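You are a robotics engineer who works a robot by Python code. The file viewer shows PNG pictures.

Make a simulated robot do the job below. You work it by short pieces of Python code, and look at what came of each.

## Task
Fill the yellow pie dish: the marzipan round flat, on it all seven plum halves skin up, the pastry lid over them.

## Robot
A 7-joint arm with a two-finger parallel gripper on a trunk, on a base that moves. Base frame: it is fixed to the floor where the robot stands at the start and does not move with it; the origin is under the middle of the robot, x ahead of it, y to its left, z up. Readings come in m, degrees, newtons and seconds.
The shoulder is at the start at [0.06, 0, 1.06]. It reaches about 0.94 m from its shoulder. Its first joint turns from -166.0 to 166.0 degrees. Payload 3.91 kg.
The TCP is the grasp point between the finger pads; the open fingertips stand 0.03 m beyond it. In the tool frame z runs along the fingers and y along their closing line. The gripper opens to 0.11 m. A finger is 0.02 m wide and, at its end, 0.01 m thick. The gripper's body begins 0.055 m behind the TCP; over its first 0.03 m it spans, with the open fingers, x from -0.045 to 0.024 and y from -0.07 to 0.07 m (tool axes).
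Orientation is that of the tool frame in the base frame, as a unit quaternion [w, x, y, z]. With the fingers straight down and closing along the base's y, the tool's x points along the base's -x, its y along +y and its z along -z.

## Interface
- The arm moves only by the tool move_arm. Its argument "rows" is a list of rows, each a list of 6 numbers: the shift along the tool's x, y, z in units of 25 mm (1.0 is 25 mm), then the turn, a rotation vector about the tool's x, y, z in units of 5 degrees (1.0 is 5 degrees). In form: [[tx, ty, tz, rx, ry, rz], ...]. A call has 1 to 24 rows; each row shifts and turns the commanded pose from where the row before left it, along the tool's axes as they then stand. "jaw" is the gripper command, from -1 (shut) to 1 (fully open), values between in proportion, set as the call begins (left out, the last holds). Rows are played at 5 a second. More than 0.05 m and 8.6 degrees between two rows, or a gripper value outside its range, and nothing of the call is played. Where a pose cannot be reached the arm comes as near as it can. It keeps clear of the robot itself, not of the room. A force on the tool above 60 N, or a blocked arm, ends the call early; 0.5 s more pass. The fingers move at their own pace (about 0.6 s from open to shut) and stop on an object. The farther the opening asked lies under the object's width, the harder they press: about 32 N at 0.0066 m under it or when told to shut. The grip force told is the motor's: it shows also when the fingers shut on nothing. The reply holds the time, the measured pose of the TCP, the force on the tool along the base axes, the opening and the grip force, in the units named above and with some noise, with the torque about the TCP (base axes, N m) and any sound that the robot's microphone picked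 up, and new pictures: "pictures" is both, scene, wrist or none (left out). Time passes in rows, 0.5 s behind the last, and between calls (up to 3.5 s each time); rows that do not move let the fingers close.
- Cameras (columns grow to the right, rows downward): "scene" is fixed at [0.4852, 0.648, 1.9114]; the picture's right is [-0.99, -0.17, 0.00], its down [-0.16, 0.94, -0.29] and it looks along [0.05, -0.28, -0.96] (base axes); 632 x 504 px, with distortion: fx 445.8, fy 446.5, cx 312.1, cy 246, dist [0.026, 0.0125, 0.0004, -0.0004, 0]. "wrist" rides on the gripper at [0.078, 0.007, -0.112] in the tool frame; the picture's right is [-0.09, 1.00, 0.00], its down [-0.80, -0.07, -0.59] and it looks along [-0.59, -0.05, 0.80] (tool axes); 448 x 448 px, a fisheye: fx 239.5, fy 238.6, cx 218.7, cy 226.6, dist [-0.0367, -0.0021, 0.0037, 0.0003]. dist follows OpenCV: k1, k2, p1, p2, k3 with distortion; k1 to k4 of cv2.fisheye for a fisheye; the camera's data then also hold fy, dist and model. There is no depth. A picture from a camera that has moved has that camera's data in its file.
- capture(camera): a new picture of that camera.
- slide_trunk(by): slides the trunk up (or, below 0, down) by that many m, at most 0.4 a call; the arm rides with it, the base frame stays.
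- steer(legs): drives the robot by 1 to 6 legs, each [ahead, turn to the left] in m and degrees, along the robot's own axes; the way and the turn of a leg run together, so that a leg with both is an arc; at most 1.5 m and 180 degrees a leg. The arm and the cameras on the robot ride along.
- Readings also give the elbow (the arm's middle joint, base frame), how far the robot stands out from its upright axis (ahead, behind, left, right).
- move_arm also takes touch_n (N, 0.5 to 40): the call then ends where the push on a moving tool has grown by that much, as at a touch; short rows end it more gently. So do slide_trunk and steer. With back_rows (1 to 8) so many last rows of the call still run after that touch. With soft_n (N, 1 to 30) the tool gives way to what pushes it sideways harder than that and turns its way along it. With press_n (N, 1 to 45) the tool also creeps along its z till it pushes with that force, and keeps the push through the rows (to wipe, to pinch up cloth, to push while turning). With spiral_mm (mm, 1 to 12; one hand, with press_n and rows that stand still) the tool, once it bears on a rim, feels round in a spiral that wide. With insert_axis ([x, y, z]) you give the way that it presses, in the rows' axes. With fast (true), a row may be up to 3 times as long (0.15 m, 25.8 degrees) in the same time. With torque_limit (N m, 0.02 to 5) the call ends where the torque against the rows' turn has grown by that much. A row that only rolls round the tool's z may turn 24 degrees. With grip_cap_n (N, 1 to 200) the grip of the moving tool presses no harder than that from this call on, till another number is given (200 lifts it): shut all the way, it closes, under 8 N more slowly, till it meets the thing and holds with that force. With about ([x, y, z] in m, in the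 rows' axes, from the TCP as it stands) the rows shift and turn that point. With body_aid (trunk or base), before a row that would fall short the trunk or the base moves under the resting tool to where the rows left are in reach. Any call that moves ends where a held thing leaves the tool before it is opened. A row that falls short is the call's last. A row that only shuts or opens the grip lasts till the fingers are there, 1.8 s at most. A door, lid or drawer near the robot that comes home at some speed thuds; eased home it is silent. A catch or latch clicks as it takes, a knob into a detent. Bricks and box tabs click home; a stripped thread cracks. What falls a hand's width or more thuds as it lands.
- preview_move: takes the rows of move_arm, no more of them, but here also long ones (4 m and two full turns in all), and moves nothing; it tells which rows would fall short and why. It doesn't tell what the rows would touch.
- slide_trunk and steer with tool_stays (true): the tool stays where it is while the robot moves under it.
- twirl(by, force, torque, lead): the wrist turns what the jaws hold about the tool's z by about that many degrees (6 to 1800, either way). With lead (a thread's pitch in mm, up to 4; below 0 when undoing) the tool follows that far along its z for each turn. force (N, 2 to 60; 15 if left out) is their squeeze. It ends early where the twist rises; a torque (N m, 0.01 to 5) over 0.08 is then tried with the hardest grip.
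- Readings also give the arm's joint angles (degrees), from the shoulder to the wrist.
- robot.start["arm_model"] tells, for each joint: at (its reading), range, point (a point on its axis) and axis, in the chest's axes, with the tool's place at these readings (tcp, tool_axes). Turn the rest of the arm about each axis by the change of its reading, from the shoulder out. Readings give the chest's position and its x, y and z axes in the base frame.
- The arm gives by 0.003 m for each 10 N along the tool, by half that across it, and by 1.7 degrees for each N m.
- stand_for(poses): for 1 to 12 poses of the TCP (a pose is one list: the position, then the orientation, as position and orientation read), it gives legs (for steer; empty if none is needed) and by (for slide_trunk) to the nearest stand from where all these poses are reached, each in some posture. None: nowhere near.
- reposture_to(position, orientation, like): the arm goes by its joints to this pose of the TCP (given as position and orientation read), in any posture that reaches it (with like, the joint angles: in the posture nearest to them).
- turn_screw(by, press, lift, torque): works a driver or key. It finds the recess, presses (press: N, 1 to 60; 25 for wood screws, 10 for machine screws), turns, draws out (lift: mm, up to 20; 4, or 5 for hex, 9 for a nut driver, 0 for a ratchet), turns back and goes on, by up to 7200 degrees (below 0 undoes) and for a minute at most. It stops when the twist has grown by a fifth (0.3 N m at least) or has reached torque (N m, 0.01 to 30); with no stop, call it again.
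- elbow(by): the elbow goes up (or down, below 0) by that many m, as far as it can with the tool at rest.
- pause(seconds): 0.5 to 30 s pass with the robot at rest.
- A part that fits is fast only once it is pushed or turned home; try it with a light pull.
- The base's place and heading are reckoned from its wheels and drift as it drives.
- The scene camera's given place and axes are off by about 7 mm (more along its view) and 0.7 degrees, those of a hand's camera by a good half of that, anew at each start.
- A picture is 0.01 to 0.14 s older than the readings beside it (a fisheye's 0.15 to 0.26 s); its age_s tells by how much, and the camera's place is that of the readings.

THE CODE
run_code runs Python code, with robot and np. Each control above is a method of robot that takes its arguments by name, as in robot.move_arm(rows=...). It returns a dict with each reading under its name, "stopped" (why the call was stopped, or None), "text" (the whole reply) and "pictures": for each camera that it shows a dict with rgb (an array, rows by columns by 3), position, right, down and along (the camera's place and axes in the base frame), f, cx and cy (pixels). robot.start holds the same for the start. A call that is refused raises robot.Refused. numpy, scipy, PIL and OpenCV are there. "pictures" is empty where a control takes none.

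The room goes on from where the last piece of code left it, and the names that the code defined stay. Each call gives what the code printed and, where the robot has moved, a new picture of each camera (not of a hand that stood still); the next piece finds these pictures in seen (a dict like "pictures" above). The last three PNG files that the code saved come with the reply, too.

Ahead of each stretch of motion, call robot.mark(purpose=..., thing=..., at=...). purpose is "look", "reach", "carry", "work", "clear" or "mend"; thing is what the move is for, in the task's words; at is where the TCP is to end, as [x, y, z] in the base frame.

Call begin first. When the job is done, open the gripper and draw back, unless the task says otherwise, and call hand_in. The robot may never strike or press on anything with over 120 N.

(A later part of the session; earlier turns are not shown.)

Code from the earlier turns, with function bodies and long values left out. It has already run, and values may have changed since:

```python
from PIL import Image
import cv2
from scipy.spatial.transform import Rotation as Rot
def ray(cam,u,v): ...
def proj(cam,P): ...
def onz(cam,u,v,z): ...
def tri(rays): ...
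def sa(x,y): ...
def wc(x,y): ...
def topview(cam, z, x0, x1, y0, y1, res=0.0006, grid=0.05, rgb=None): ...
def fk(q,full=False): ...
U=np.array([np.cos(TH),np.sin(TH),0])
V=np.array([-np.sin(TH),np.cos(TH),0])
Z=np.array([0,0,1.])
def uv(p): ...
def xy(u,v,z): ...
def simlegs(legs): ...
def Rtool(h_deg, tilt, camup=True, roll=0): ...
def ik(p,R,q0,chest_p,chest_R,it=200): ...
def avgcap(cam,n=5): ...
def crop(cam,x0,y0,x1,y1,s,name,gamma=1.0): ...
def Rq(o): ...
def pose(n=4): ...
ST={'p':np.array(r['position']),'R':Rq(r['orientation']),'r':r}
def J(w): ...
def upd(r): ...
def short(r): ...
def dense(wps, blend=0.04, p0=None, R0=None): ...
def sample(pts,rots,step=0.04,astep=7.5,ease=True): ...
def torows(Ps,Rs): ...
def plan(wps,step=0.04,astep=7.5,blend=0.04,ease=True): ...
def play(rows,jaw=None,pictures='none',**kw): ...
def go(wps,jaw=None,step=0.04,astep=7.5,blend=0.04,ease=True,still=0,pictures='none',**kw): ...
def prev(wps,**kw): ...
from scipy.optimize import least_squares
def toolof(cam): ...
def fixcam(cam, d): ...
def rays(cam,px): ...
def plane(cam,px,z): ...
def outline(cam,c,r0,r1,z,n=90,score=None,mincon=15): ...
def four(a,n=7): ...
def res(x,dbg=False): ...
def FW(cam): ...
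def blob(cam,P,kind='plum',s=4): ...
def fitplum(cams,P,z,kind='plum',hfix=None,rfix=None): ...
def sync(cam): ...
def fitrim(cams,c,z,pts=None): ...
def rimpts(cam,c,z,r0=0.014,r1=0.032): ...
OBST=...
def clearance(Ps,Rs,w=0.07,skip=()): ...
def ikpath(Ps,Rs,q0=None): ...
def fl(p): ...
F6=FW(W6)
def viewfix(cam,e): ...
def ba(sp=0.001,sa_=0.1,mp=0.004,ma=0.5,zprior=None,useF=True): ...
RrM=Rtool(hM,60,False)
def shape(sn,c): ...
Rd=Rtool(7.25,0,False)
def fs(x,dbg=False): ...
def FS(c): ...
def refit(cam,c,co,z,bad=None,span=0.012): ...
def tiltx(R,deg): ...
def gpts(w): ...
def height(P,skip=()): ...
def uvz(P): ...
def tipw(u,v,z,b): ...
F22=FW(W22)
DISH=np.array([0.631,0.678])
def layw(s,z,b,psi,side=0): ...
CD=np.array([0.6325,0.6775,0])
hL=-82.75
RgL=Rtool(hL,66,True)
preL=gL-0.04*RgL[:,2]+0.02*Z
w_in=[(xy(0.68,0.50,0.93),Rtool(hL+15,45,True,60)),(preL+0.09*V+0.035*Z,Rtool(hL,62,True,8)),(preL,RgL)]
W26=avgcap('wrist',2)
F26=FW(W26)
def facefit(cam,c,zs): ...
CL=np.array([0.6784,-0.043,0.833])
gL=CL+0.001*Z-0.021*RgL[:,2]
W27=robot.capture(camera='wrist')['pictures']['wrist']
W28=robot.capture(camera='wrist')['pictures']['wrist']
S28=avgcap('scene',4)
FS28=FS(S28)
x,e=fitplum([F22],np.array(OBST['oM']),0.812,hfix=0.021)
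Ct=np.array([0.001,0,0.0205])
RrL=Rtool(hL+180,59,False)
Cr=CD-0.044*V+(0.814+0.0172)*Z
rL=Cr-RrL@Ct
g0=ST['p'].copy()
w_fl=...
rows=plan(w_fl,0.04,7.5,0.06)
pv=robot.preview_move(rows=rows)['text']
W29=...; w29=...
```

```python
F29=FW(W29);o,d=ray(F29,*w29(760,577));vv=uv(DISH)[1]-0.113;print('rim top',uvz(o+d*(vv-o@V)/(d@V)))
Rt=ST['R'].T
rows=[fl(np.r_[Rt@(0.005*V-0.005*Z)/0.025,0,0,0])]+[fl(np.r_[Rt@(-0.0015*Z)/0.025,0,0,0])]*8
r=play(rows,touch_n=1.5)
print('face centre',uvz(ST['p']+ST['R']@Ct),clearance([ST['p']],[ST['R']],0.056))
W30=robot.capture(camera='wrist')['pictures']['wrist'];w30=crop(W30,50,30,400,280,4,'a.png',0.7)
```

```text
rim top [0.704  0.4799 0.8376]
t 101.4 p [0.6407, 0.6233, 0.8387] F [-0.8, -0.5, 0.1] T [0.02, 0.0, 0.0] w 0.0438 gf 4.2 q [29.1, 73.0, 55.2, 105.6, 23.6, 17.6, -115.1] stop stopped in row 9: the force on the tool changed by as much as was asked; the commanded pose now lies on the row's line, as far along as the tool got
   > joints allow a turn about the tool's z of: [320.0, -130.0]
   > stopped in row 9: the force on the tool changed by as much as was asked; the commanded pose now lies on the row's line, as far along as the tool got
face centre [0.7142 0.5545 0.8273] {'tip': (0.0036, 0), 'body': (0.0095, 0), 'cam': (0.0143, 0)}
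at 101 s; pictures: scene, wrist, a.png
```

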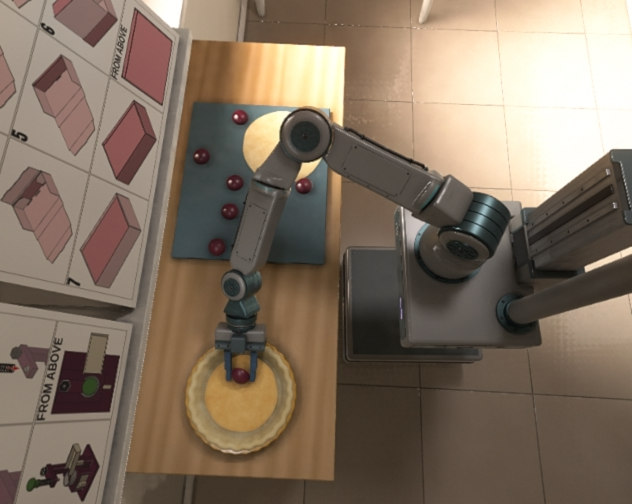

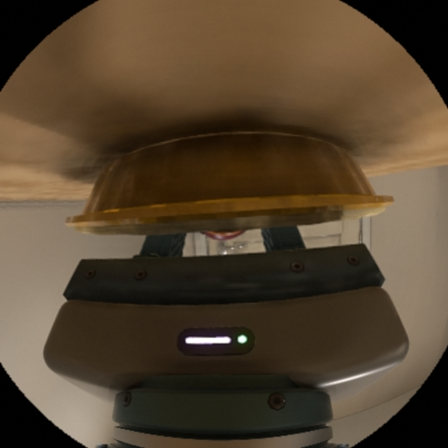

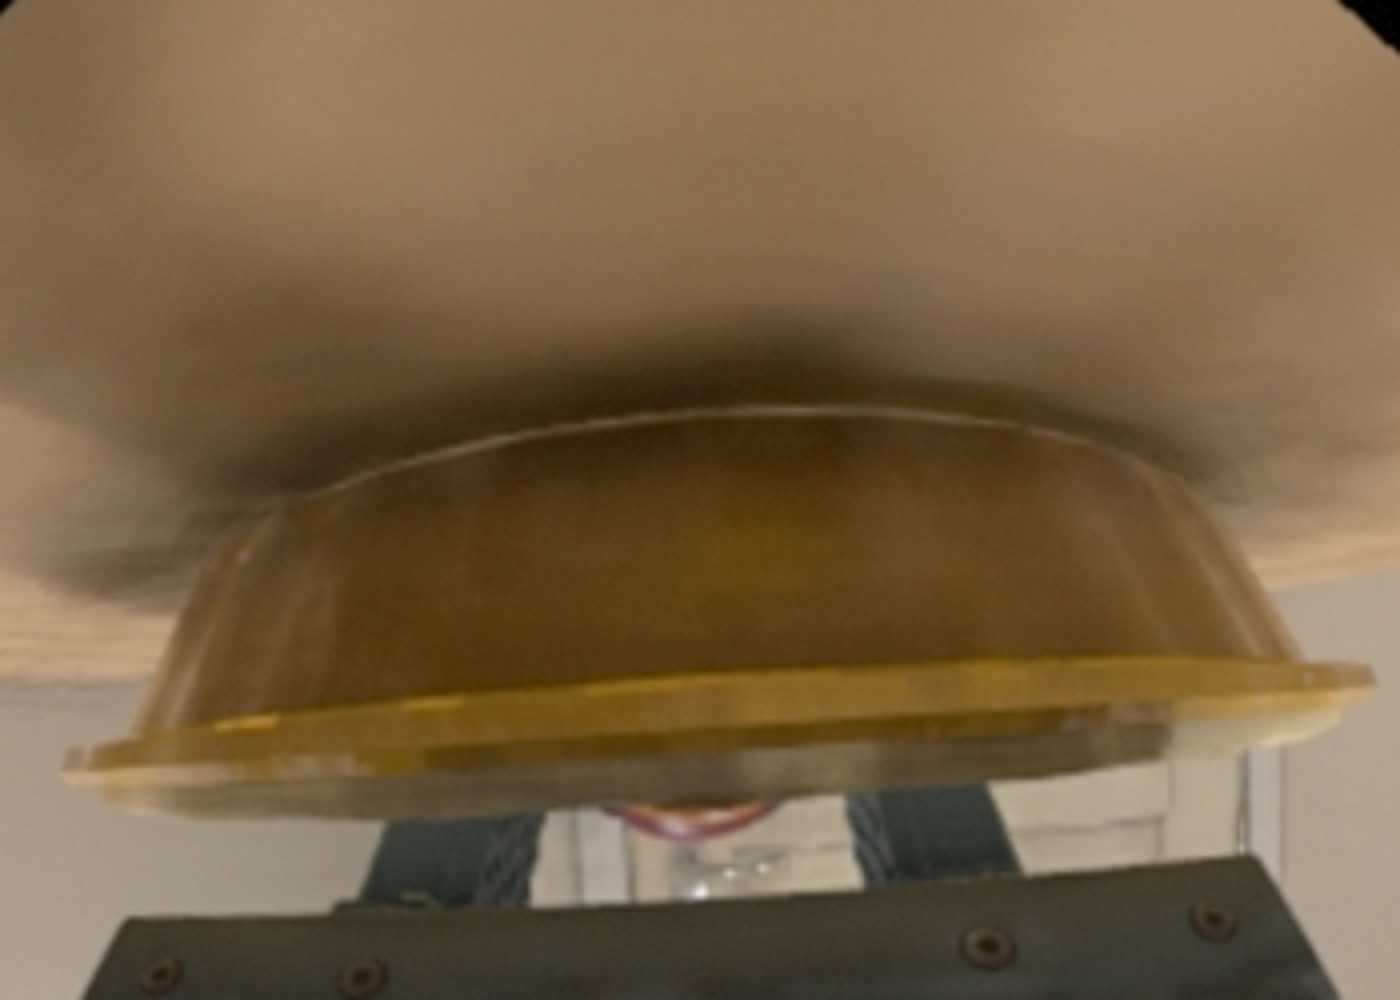

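```python
robot.mark(purpose='clear',thing='plum half in the dish',at=fl(ST['p']))
r=play([[0]*6]*2,jaw=J(0.056))
def uzview(cam,name,vsign,size=700):
    # pinhole view along +-V
    f=250;X,Y=np.meshgrid(np.arange(size)-size/2,np.arange(size)-size/2)
    fw=(vsign*V+0.8*U);fw/=np.linalg.norm(fw);rt=np.cross(fw,Z)
    D=fw*f+X[...,None]*rt-Y[...,None]*Z
    px=proj(cam,cam['position']+D.reshape(-1,3)/1000).astype(np.float32)
    im=cv2.remap(cam['rgb'],px[:,0].reshape(X.shape),px[:,1].reshape(X.shape),cv2.INTER_CUBIC)
    return im
Image.fromarray(np.hstack([uzview(F6,'',-1),uzview(F26,'',-1)])).save('a.png')
Image.fromarray(np.hstack([uzview(F29,'',1),uzview(F22,'',-1)])).save('b.png')
S31=avgcap('scene',3);Image.fromarray(topview(FS(S31),0.815,0.48,0.80,0.45,0.84,0.0004)).save('c.png')
```

```text
t 101.9 p [0.6401, 0.6241, 0.8394] F [-0.5, 0.0, 0.1] T [-0.01, 0.0, 0.01] w 0.0558 gf 0.1 q [29.1, 73.1, 55.3, 105.7, 23.7, 17.4, -115.1] stop None
   > mean force: [0.04, 0.04, 0.2]
   > joints allow a turn about the tool's z of: [320.0, -130.0]
at 102 s; pictures: scene, wrist, a.png, b.png, c.png
```

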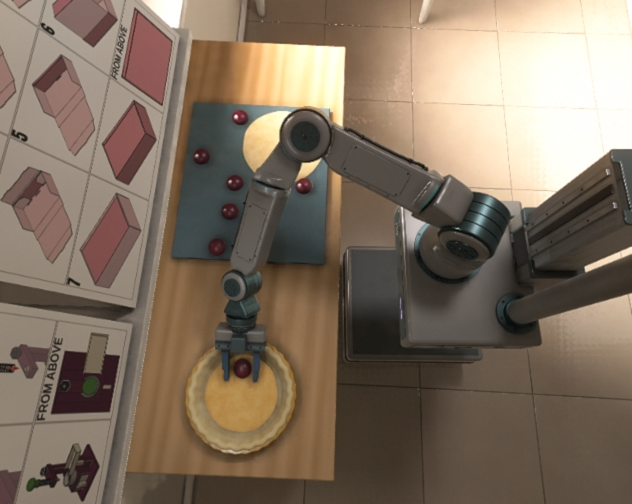

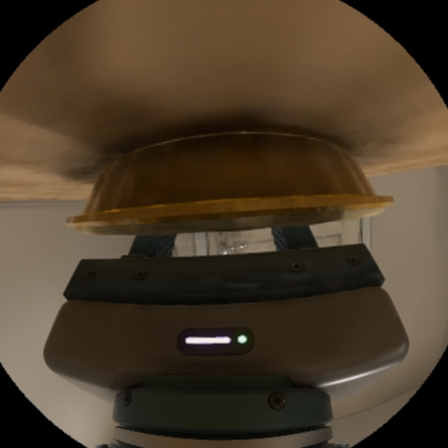

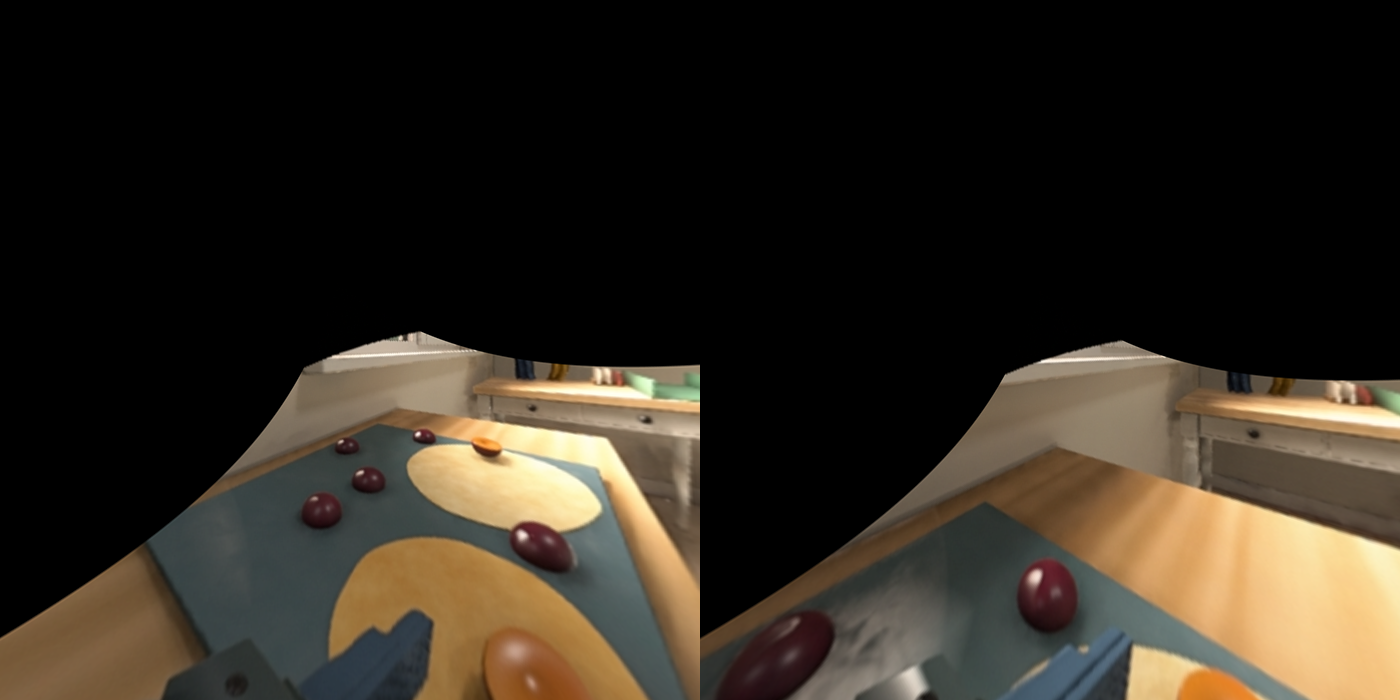

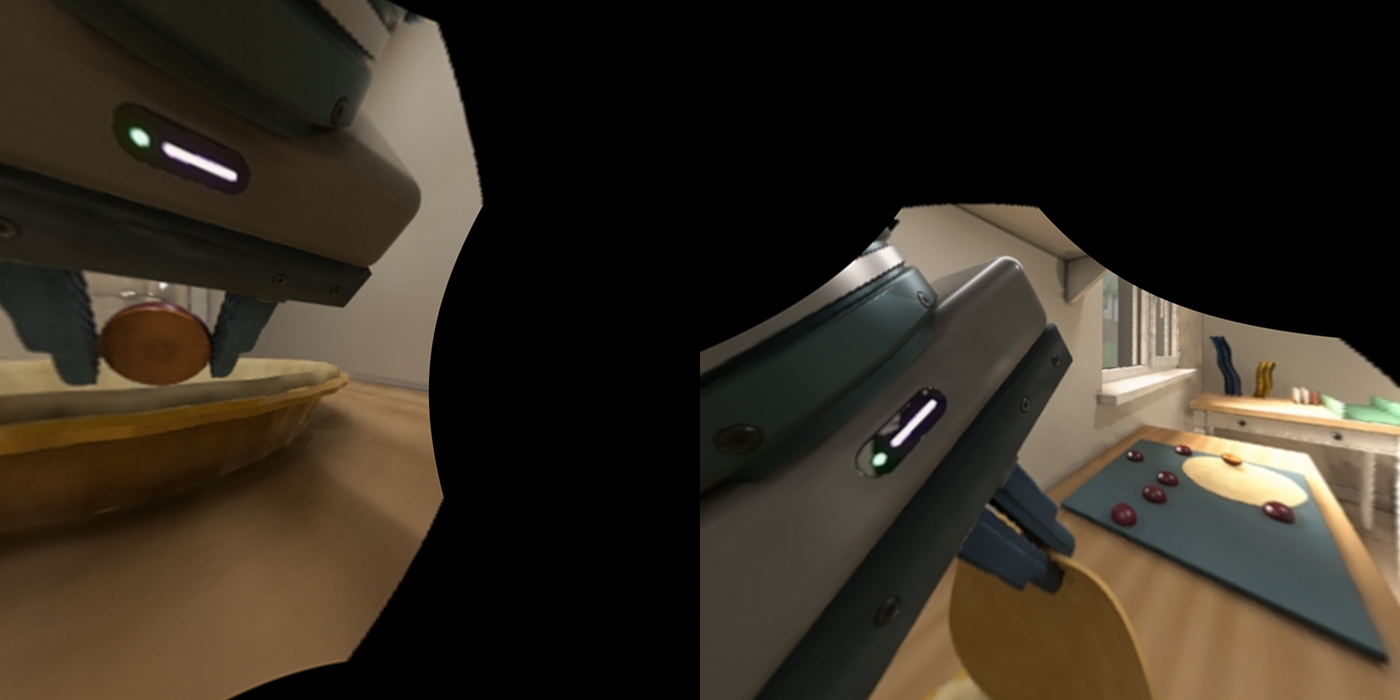

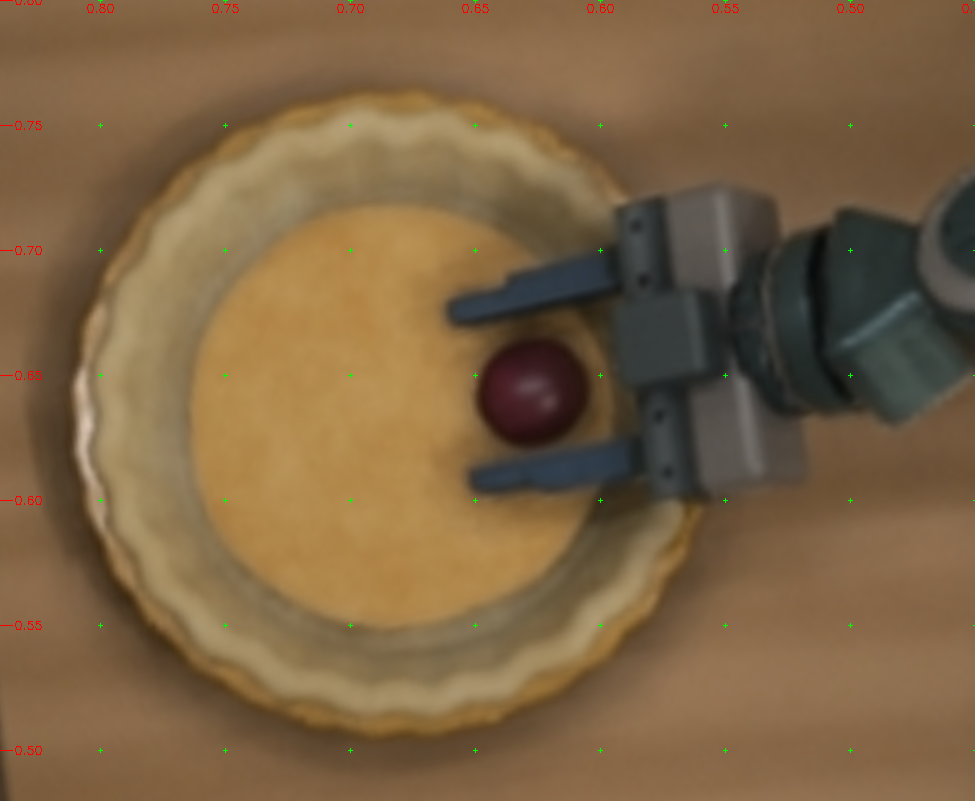

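```python
def Ryaw(y): return Rot.from_euler('z',y,degrees=True).as_matrix()@Rd
OBST.pop('oL');OBST['oM']=(0.7716,0.346);OBST['p5']=(0.7607,0.2434);OBST['p3']=(0.766,0.161);OBST['p2']=(0.872,0.1004);OBST['p1']=(0.794,-0.0365);OBST['p4']=(0.5826,0.138)
OBST['d0']=(0.642,0.6245)
def slot(a,rr=0.056): return CD+rr*np.array([np.cos(np.radians(a)),np.sin(np.radians(a)),0])
ZP=0.8455;ZH=0.882
def look_plum(n):
    W=robot.capture(camera='wrist')['pictures']['wrist'];F=FW(W);p,R=toolof(W)
    x,e=fitplum([F],np.array(OBST[n]),0.8125,hfix=0.021)
    print(n,'seen',x[:3],'err',round(e,2),'expected',OBST[n],'cam tool',p,'reading',ST['p']);return W,x,e,p
a=ST['p'];tg=np.r_[OBST['oM'],ZH]
w=[(a+0.045*Z-0.012*V,Rtool(hL+180,54,False)),((a+tg)/2+0.055*Z,Rtool(hL+180,26,False,35)),(tg,Ryaw(15))]
Ps,Rs=sample(*dense(w));print(len(Ps),clearance(Ps[1:],Rs[1:],0.056));ikpath(Ps,Rs)
robot.mark(purpose='reach',thing='plum half',at=fl(np.r_[OBST['oM'],ZP]))
r=go(w)
Wh,x,e,ph=look_plum('oM')
```

```text
16 {'tip': (0.0196, 13), 'body': (0.0307, 0), 'cam': (0.039, 0)}
ik err 0.0 min [  -5.   39.  -11.   90.   11.   18. -115.] max [ 29.  73.  55. 108.  28.  46. -23.] end [ -5.  45. -11.  90.  11.  46. -23.]
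t 105.3 p [0.7712, 0.3431, 0.8816] F [-0.2, -0.3, 0.7] T [0.0, 0.0, -0.02] w 0.0558 gf 0.1 q [-4.5, 44.8, -10.4, 90.5, 10.4, 45.3, -22.9] stop None
   > joints allow a turn about the tool's z of: [230.0, -200.0]
oM seen [0.7718 0.3338 0.0226] err 0.6 expected (0.7716, 0.346) cam tool [0.7703 0.3442 0.8814] reading [0.7712 0.3431 0.8816]
at 105 s; pictures: scene, wrist
```

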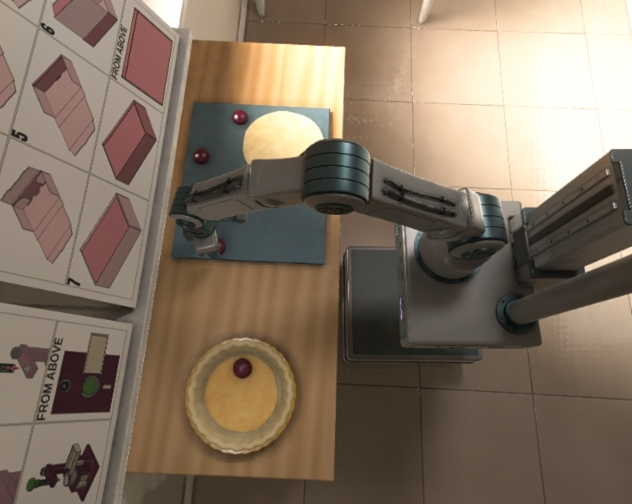

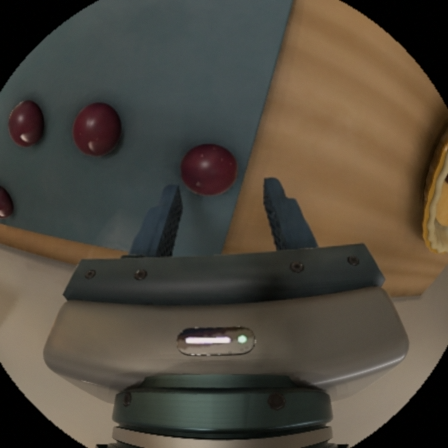

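```python
Wh,x,e,ph=look_plum('oM');print(Wh['age_s'])
if abs(x[1]-OBST['oM'][1])>0.006:
    r=robot.pause(seconds=0.5);upd(r);short(r);Wh,x,e,ph=look_plum('oM')
_=crop(Wh,100,80,350,280,4,'a.png',0.8)
```

```text
oM seen [0.7718 0.3337 0.0226] err 0.62 expected (0.7716, 0.346) cam tool [0.7703 0.3442 0.8814] reading [0.7712 0.3431 0.8816]
0.251
t 105.8 p [0.7711, 0.3435, 0.8816] F [-0.3, 0.4, 0.0] T [-0.02, 0.04, -0.01] w 0.0558 gf 0.1 q [-4.5, 44.8, -10.4, 90.6, 10.4, 45.2, -22.9] stop None
   > mean force: [-0.34, 0.25, -0.16]
oM seen [0.7706 0.3435 0.0229] err 0.59 expected (0.7716, 0.346) cam tool [0.7701 0.3446 0.8813] reading [0.7711 0.3435 0.8816]
at 106 s; pictures: scene, wrist, a.png
```

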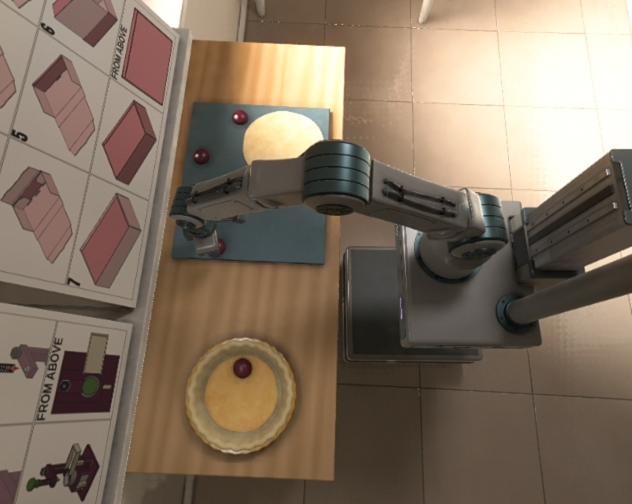

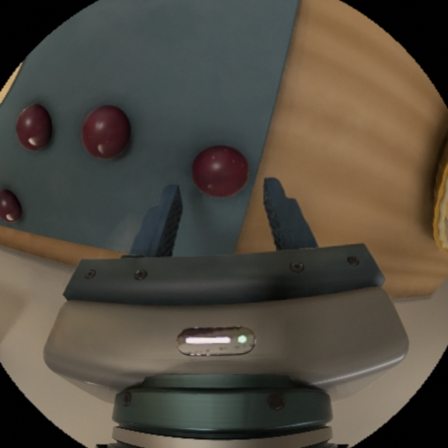

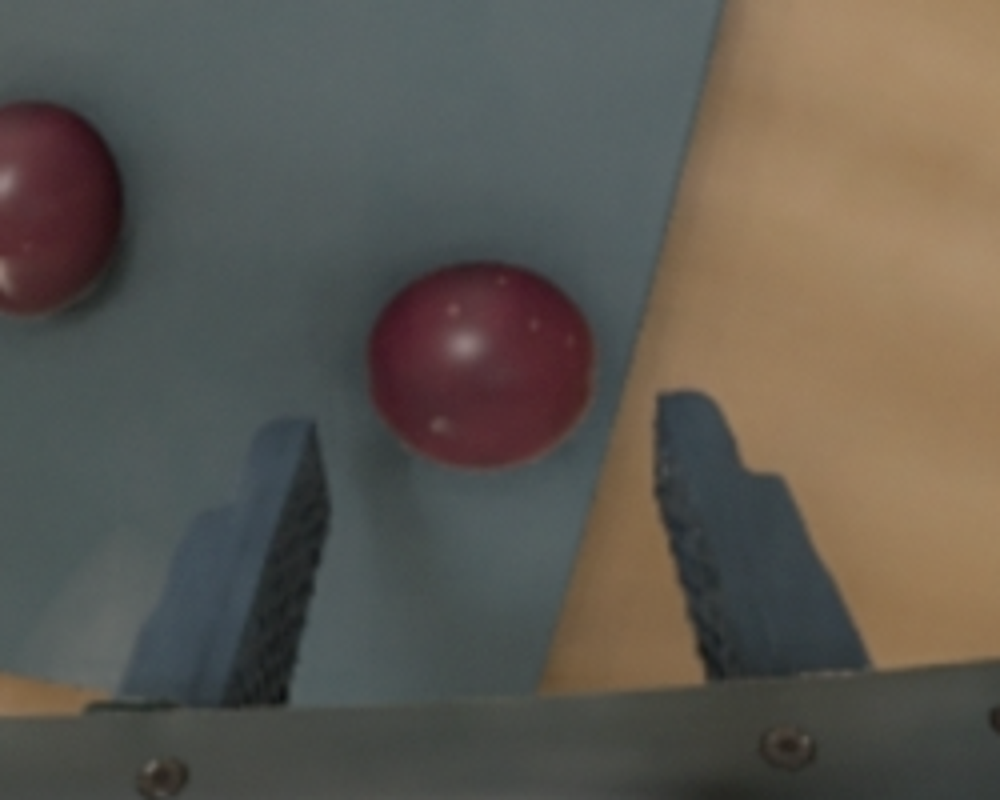

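```python
def grasp(n,x,ph,R,z=ZP,wopen=0.062):
    tg=np.r_[x[:2]+0.5*(ST['p'][:2]-ph[:2]),z]
    r=go([(tg,R)],jaw=J(wopen),step=0.018)
    r=play([[0]*6]*2,jaw=-1,grip_cap_n=5)
    return r
def carry(n,dest,yaw0,yaw1,zend,touch=False,mid=None):
    a=ST['p'].copy();b=np.r_[dest[:2],zend]
    robot.mark(purpose='carry',thing='plum half',at=fl(b))
    top=0.897
    w=[(np.r_[a[:2],top],Ryaw(yaw0+0.05*(yaw1-yaw0))),(np.r_[b[:2],top],Ryaw(yaw1)),(b+(0.006*Z if touch else 0),Ryaw(yaw1))]
    Ps,Rs=sample(*dense(w,0.03),0.036)
    # slow the last stretch
    k=len(Ps)-1;Ps=np.vstack([Ps[:k],(0.3*Ps[k-1]+0.7*Ps[k])[None],Ps[k:]]);Rs=np.concatenate([Rs[:k],Rs[k:],Rs[k:]])
    r=play(torows(Ps,Rs))
    if touch and not r['stopped']:
        r=play([[0,0,0.06,0,0,0]]*7,touch_n=2)
    return r
r=grasp('oM',x,ph,Ryaw(15))
if 0.039<r['grip_width']<0.05:
    r=carry('oM',slot(100),15,33,0.843,touch=True)
W32=robot.capture(camera='wrist')['pictures']['wrist'];_=crop(W32,50,0,400,280,4,'a.png',0.8)
```

```text
t 107.2 p [0.7713, 0.3437, 0.8462] F [-0.1, 0.4, -0.5] T [0.02, 0.02, 0.01] w 0.0617 gf 0.0 q [-3.9, 48.6, -9.6, 90.1, 10.7, 42.4, -23.2] stop None
   > joints allow a turn about the tool's z of: [230.0, -200.0]
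t 108.7 p [0.7713, 0.3432, 0.8464] F [-0.1, 1.0, 0.7] T [0.0, 0.02, 0.03] w 0.0456 gf 6.8 q [-3.9, 48.6, -9.6, 90.0, 10.7, 42.5, -23.2] stop None
   > mean force: [-0.07, -0.04, 0.09]
   > joints allow a turn about the tool's z of: [230.0, -200.0]
t 112.4 p [0.6221, 0.7329, 0.8498] F [0.1, 0.2, 0.3] T [0.01, 0.04, 0.0] w 0.0456 gf 6.7 q [-41.8, 53.7, -5.9, 77.4, 6.1, 48.9, 3.4] stop None
   > joints allow a turn about the tool's z of: [200.0, -210.0]
t 113.9 p [0.6227, 0.7343, 0.8453] F [1.0, 0.5, 0.7] T [-0.01, 0.0, -0.02] w 0.0456 gf 6.7 q [-41.7, 54.3, -5.8, 77.3, 6.1, 48.4, 3.4] stop stopped in row 5: the force on the tool changed by as much as was asked; the commanded pose now lies on the row's line, as far along as the tool got
   > joints allow a turn about the tool's z of: [200.0, -210.0]
   > stopped in row 5: the force on the tool changed by as much as was asked; the commanded pose now lies on the row's line, as far along as the tool got
at 114 s; pictures: scene, wrist, a.png
```

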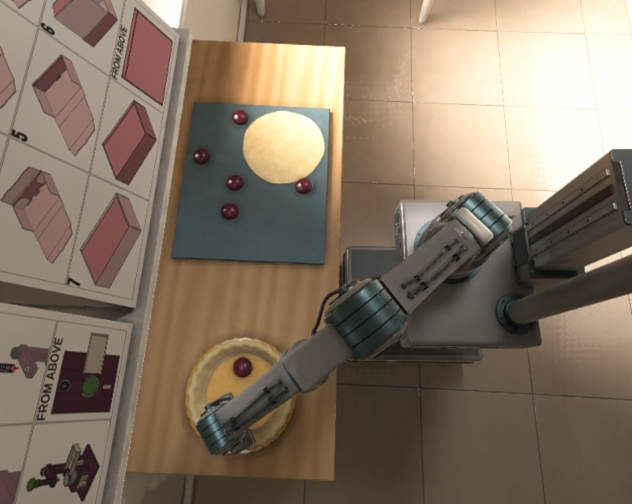

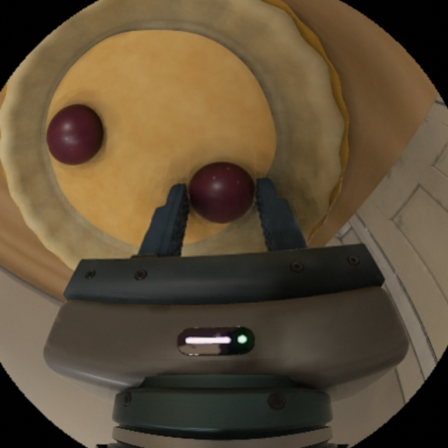

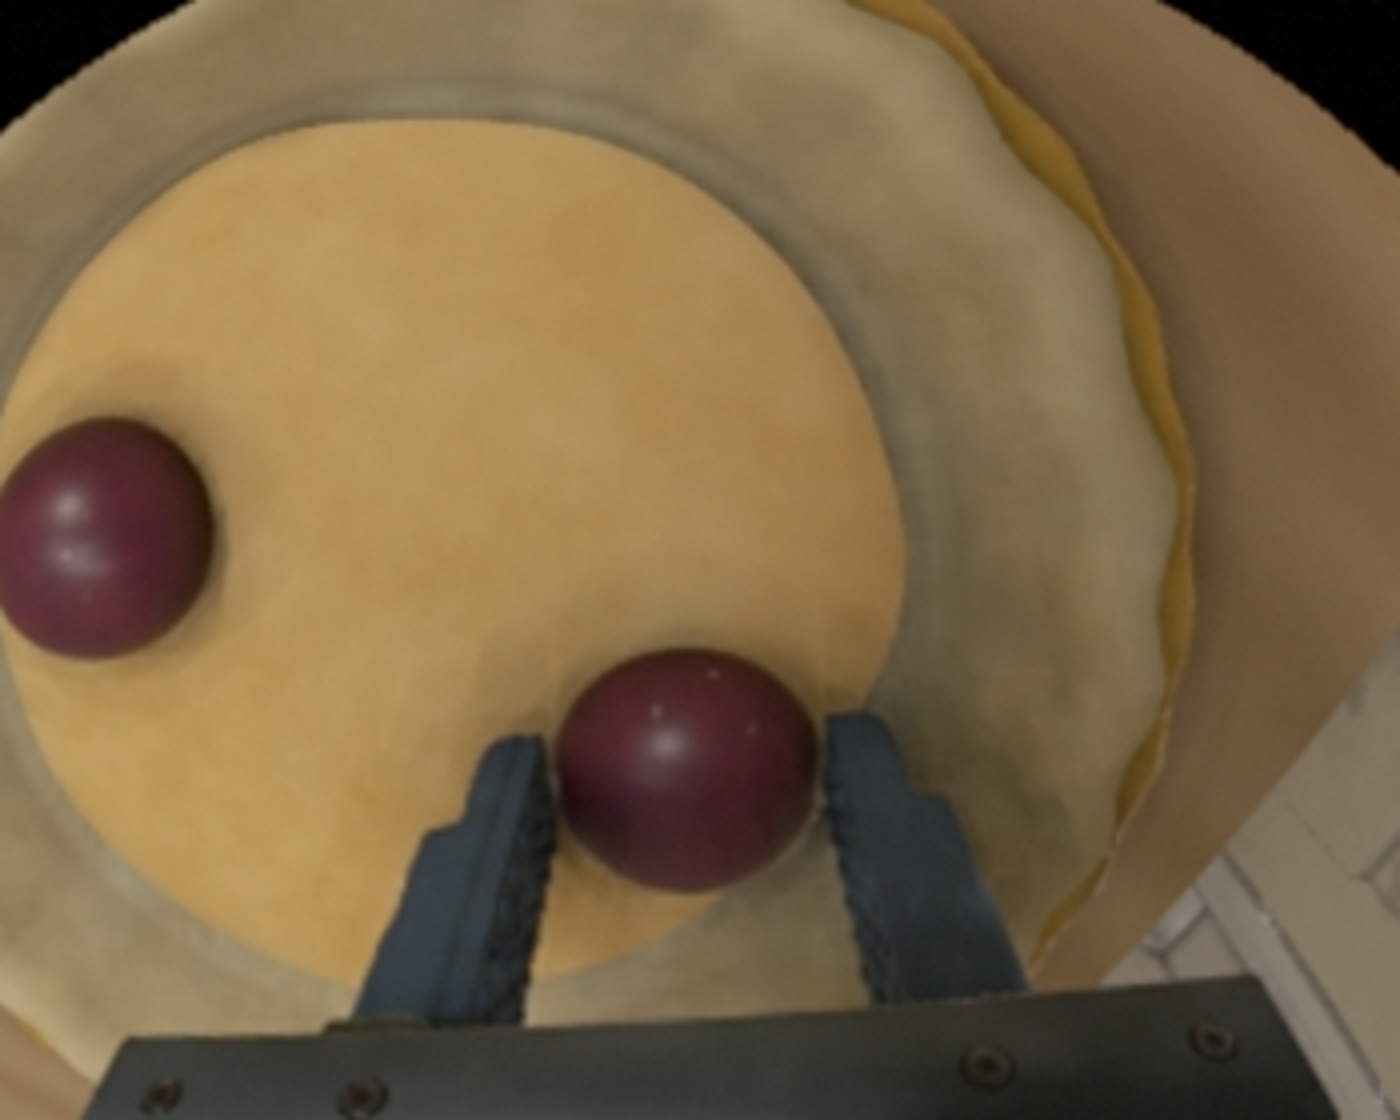

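```python
F32=FW(W32)
px=outline(F32,CD[:2],0.075,0.094,0.811,score=lambda im:im[...,0]-im[...,2],mincon=10);px=px[(px[:,1]<175)|((px[:,0]<135)&(px[:,1]<240))];P=plane(F32,px,0.811)
s=least_squares(lambda x:(np.hypot(P[:,0]-x[0],P[:,1]-x[1])-x[2])/0.001,[0.632,0.678,0.085],x_scale=.001,loss='cauchy');print('marzipan',s.x,len(P))
print('d0',fitplum([F32],np.array(OBST['d0']),0.812,hfix=0.021),'held',fitplum([F32],slot(100),0.812,hfix=0.021),toolof(W32)[0])
def release_and_next(n,yaw1):
    robot.mark(purpose='clear',thing='plum half in the dish',at=fl(ST['p']+0.05*Z))
    r=play([[0]*6],jaw=J(ST['r']['grip_width']+0.0055))
    a=ST['p'].copy();tg=np.r_[OBST[n],ZH]
    robot.mark(purpose='reach',thing='plum half',at=fl(np.r_[OBST[n],ZP]))
    w=[(np.r_[a[:2],0.897],ST['R']),(np.r_[tg[:2],0.897]+0.02*V,Ryaw(yaw1)),(tg,Ryaw(yaw1))]
    r=go(w,step=0.04,blend=0.025,still=1)
    return look_plum(n)
OBST['d1']=tuple(slot(100)[:2]);OBST.pop('oM')
Wh,x,e,ph=release_and_next('p5',10)
```

```text
marzipan [0.6254 0.6763 0.0828] 60
d0 (array([0.6403, 0.6229, 0.02  , 0.022 ]), 0.44397671010176054) held (array([0.6225, 0.734 , 0.0205, 0.022 ]), 0.832806367747879) [0.6218 0.7351 0.8435]
t 114.6 p [0.6229, 0.733, 0.8436] F [0.1, -0.8, 0.6] T [0.05, -0.05, -0.01] w 0.0509 gf 0.1 q [-41.6, 54.2, -5.8, 77.4, 6.1, 48.3, 3.3] stop None
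   > mean force: [0.85, 0.11, 0.6]
   > joints allow a turn about the tool's z of: [200.0, -210.0]
t 118.1 p [0.7596, 0.2463, 0.8815] F [0.6, 0.0, 0.2] T [0.01, 0.01, 0.01] w 0.0509 gf 0.0 q [5.0, 43.0, -11.0, 93.7, 11.1, 44.1, -28.9] stop None
   > joints allow a turn about the tool's z of: [240.0, -190.0]
p5 seen [0.7605 0.2434 0.0227] err 0.49 expected (0.7607, 0.2434) cam tool [0.7597 0.2463 0.8834] reading [0.7596 0.2463 0.8815]
at 118 s; pictures: scene, wrist
```

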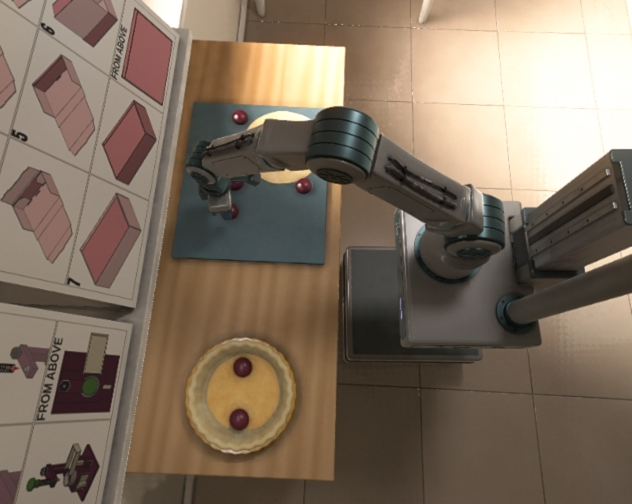

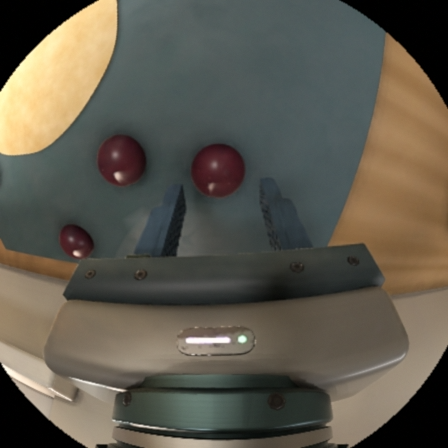

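```python
def dishview(name='a.png',n=4):
    S=avgcap('scene',n);c=FS(S);Image.fromarray(topview(c,0.813,0.48,0.80,0.52,0.84,0.00035)).save(name);return c
c=dishview()
px=outline(c,[0.634,0.68],0.079,0.094,0.812,score=lambda im:im[...,0]-im[...,2],mincon=8);P=plane(c,px,0.812)
s=least_squares(lambda x:(np.hypot(P[:,0]-x[0],P[:,1]-x[1])-x[2])/0.001,[0.632,0.678,0.085],x_scale=.001,loss='cauchy');print('marzipan',s.x,len(P))
for k in('d0','d1'): print(k,fitplum([c],np.array(OBST[k])+0.002,0.812,hfix=0.021))
```

```text
marzipan [0.6294 0.6778 0.0845] 83
d0 (array([0.6441, 0.6245, 0.0194, 0.022 ]), 0.2507192495509321)
d1 (array([0.6267, 0.7389, 0.0201, 0.022 ]), 0.336974630343041)
at 118 s; pictures: a.png
```

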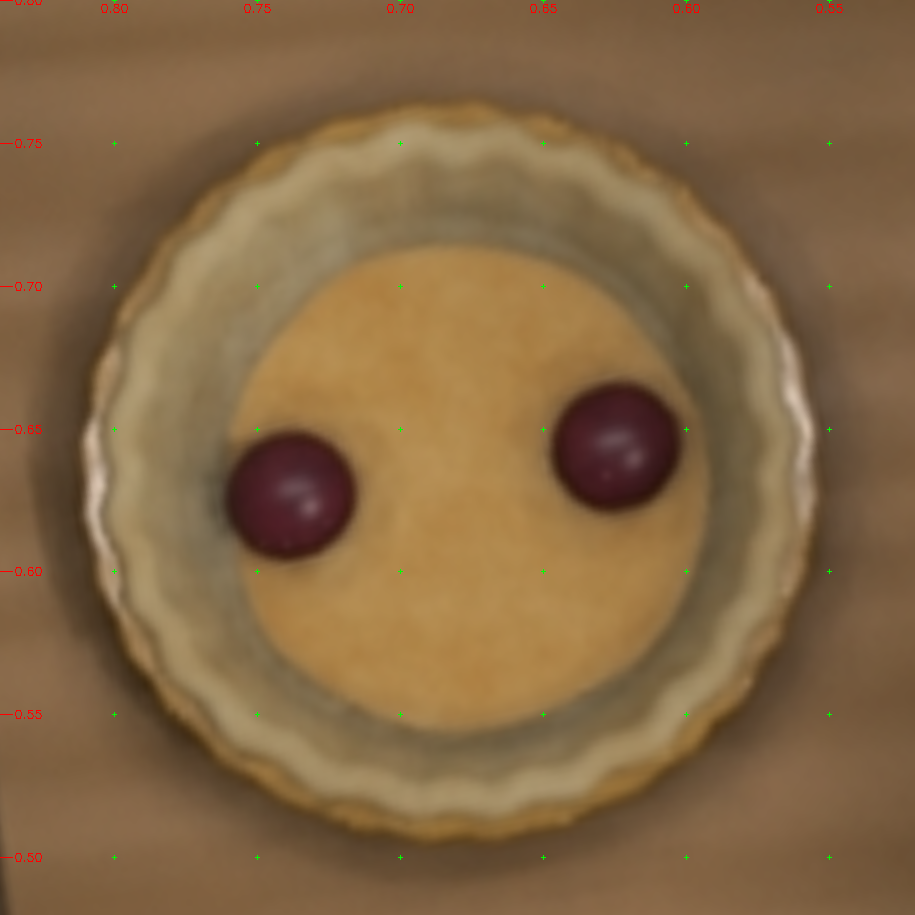

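```python
OFF=np.array([0.0035,0.003])
def dishstate(c,guess):
    px=outline(c,[0.631,0.679],0.078,0.095,0.812,score=lambda im:im[...,0]-im[...,2],mincon=8);P=plane(c,px,0.812)
    s=least_squares(lambda x:(np.hypot(P[:,0]-x[0],P[:,1]-x[1])-0.0845)/0.001,[0.631,0.679],x_scale=.001,loss='cauchy')
    m=s.x-OFF;out={}
    for k,g in guess.items():
        out[k]=fitplum([c],np.array(g)+OFF,0.812,hfix=0.021)[0][:2]-OFF
    print('marzipan',m,{k:(v.round(4).tolist(),round(float(np.linalg.norm(v-m)),4)) for k,v in out.items()});return m,out
mC,INDISH=dishstate(c,{'d0':OBST['d0'],'d1':OBST['d1']})
def fingergap(dest,yaw,others,w=0.051):
    R=Ryaw(yaw);pts=np.array([[x,sy*y,0] for x in np.linspace(-.01,.01,5) for y in(w/2,w/2+.005,w/2+.0095) for sy in(-1,1)])@R.T
    P=pts[:,:2]+dest[:2]
    return min(np.linalg.norm(P-o,axis=1).min()-0.0225 for o in others),0.094-np.linalg.norm(P-[0.629,0.678],axis=1).max()
def bestyaw(dest,others,rng=range(5,62,2)):
    sc=[(min(fingergap(dest,y,others)[0],0.005)+0.5*min(fingergap(dest,y,others)[1],0.003)-2e-5*abs(y-30),y) for y in rng];y=max(sc)[1];print('yaw',y,np.round(fingergap(dest,y,others),4));return y
CD=np.r_[mC+[0.001,0.001],0]
SL={'B':slot(37,0.057),'C':slot(-19.5,0.057),'M':CD+[0.0005,0.001,0],'D':slot(157,0.055),'E':slot(220.5,0.055)}
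oth=list(INDISH.values())
for k in'BCMDE':
    print(k,SL[k]);bestyaw(SL[k],oth);oth.append(SL[k][:2])
yB=bestyaw(SL['B'],list(INDISH.values()))
r=grasp('p5',x,ph,Ryaw(10))
if 0.039<r['grip_width']<0.05:
    r=carry('p5',SL['B'],10,yB,ST['p'][2]-0.0005)
W33=robot.capture(camera='wrist')['pictures']['wrist'];_=crop(W33,50,0,400,280,4,'a.png',0.8)
```

```text
marzipan [0.6259 0.6746] {'d0': ([0.6406, 0.6215], 0.0551), 'd1': ([0.6232, 0.7359], 0.0613)}
B [0.6724 0.7099 0.    ]
yaw 13 [0.0054 0.0146]
C [0.6806 0.6566 0.    ]
yaw 59 [0.013  0.0025]
M [0.6274 0.6766 0.    ]
yaw 35 [-0.0002  0.0569]
D [0.5762 0.6971 0.    ]
yaw 17 [0.0061 0.0045]
E [0.5851 0.6399 0.    ]
yaw 33 [0.0023 0.0171]
yaw 13 [0.0054 0.0146]
t 119.4 p [0.7589, 0.2422, 0.8467] F [0.0, -0.3, -0.9] T [0.0, 0.01, -0.03] w 0.0618 gf 0.1 q [5.7, 46.7, -10.5, 93.8, 11.5, 40.7, -29.2] stop None
   > joints allow a turn about the tool's z of: [240.0, -190.0]
t 121.3 p [0.7592, 0.2421, 0.8463] F [-0.2, -0.5, 0.8] T [-0.04, 0.0, 0.02] w 0.0424 gf 6.1 q [5.7, 46.8, -10.5, 93.7, 11.4, 40.7, -29.1] stop None
   > mean force: [-0.01, 0.03, 0.2]
   > joints allow a turn about the tool's z of: [240.0, -190.0]
t 125.4 p [0.6719, 0.7096, 0.8467] F [-0.7, -0.3, -0.2] T [-0.05, 0.02, -0.03] w 0.0424 gf 5.7 q [-38.8, 56.9, -9.4, 71.8, 9.7, 51.9, 16.9] stop None
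   > joints allow a turn about the tool's z of: [180.0, -220.0]
at 125 s; pictures: scene, wrist, a.png
```

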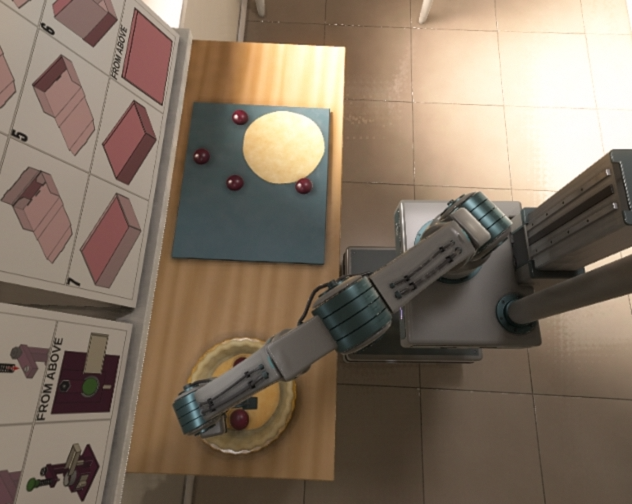

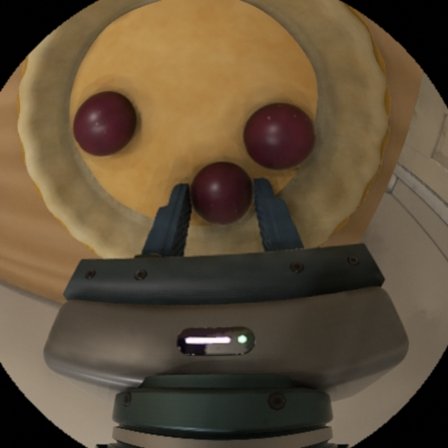

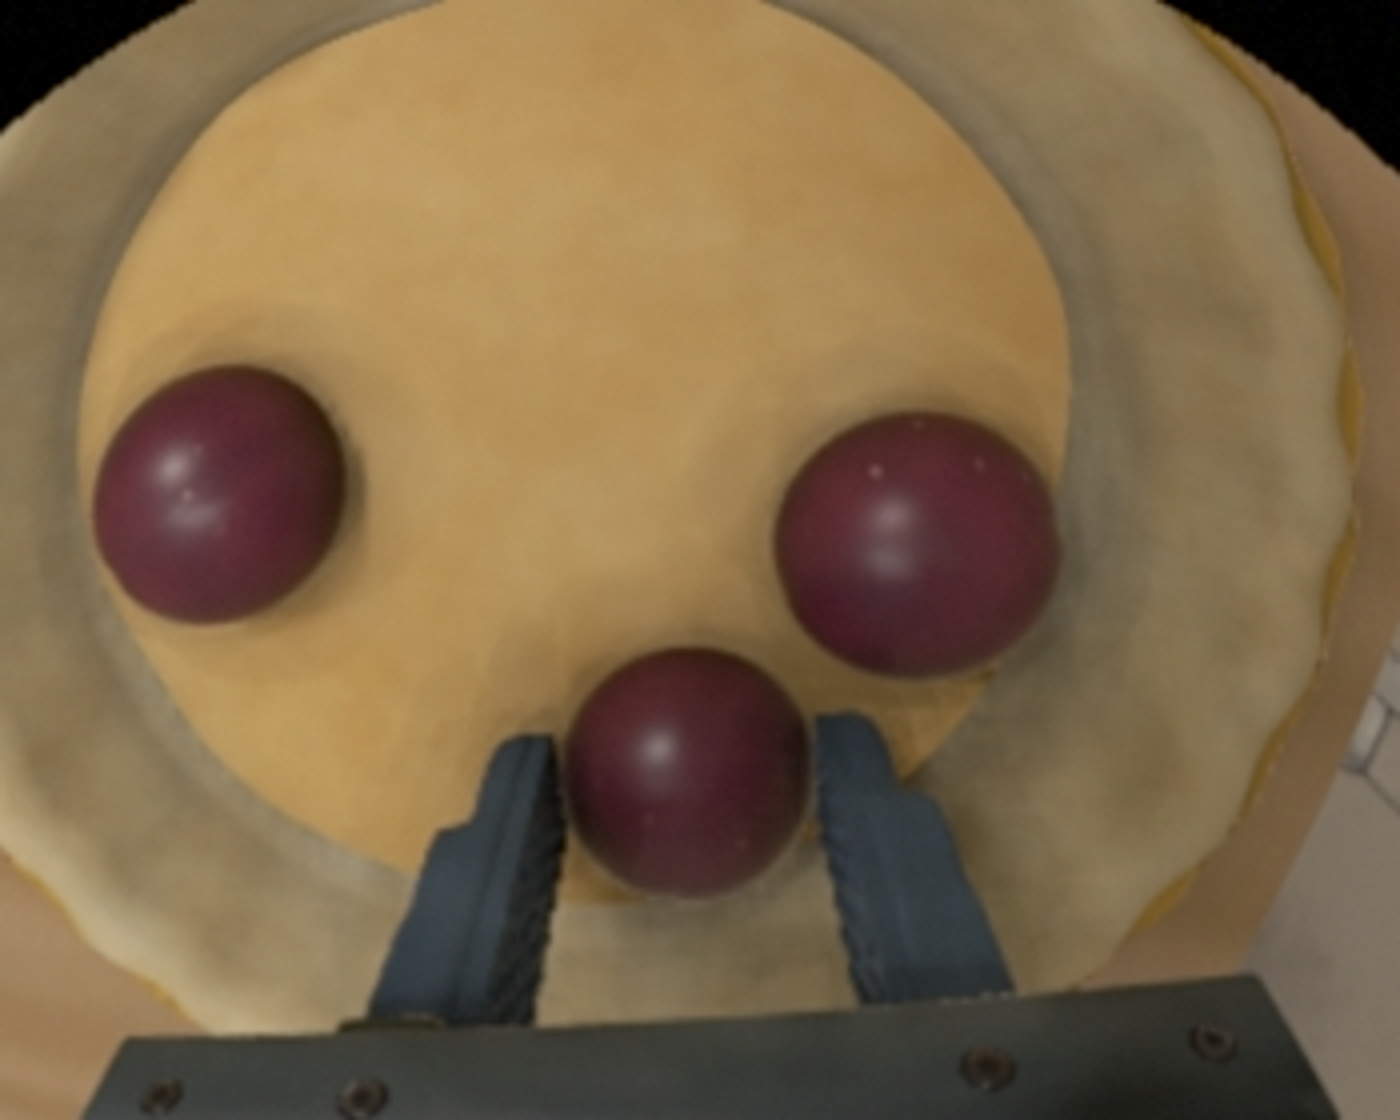

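```python
OBST.pop('p5')
Wh,x,e,ph=release_and_next('p3',5)
c=dishview();INDISH['d2']=SL['B'][:2];mC,INDISH=dishstate(c,INDISH)
```

```text
t 126.1 p [0.6722, 0.7091, 0.8466] F [-0.3, -0.3, 0.0] T [0.02, 0.04, 0.0] w 0.0483 gf 0.1 q [-38.7, 57.0, -9.3, 71.7, 9.7, 52.2, 16.8] stop None
   > mean force: [-0.01, 0.37, 0.18]
   > joints allow a turn about the tool's z of: [180.0, -220.0]
t 130.1 p [0.7677, 0.1605, 0.8823] F [-0.5, -0.1, -0.5] T [0.01, -0.03, 0.0] w 0.0483 gf 0.0 q [13.2, 45.6, -11.9, 88.9, 11.6, 46.8, -32.8] stop None
   > joints allow a turn about the tool's z of: [240.0, -190.0]
p3 seen [0.7646 0.16   0.0226] err 0.42 expected (0.766, 0.161) cam tool [0.768  0.1597 0.8817] reading [0.7677 0.1605 0.8823]
marzipan [0.6258 0.6746] {'d0': ([0.6405, 0.6214], 0.0552), 'd1': ([0.6234, 0.7356], 0.061), 'd2': ([0.6732, 0.711], 0.0598)}
at 130 s; pictures: scene, wrist, a.png
```

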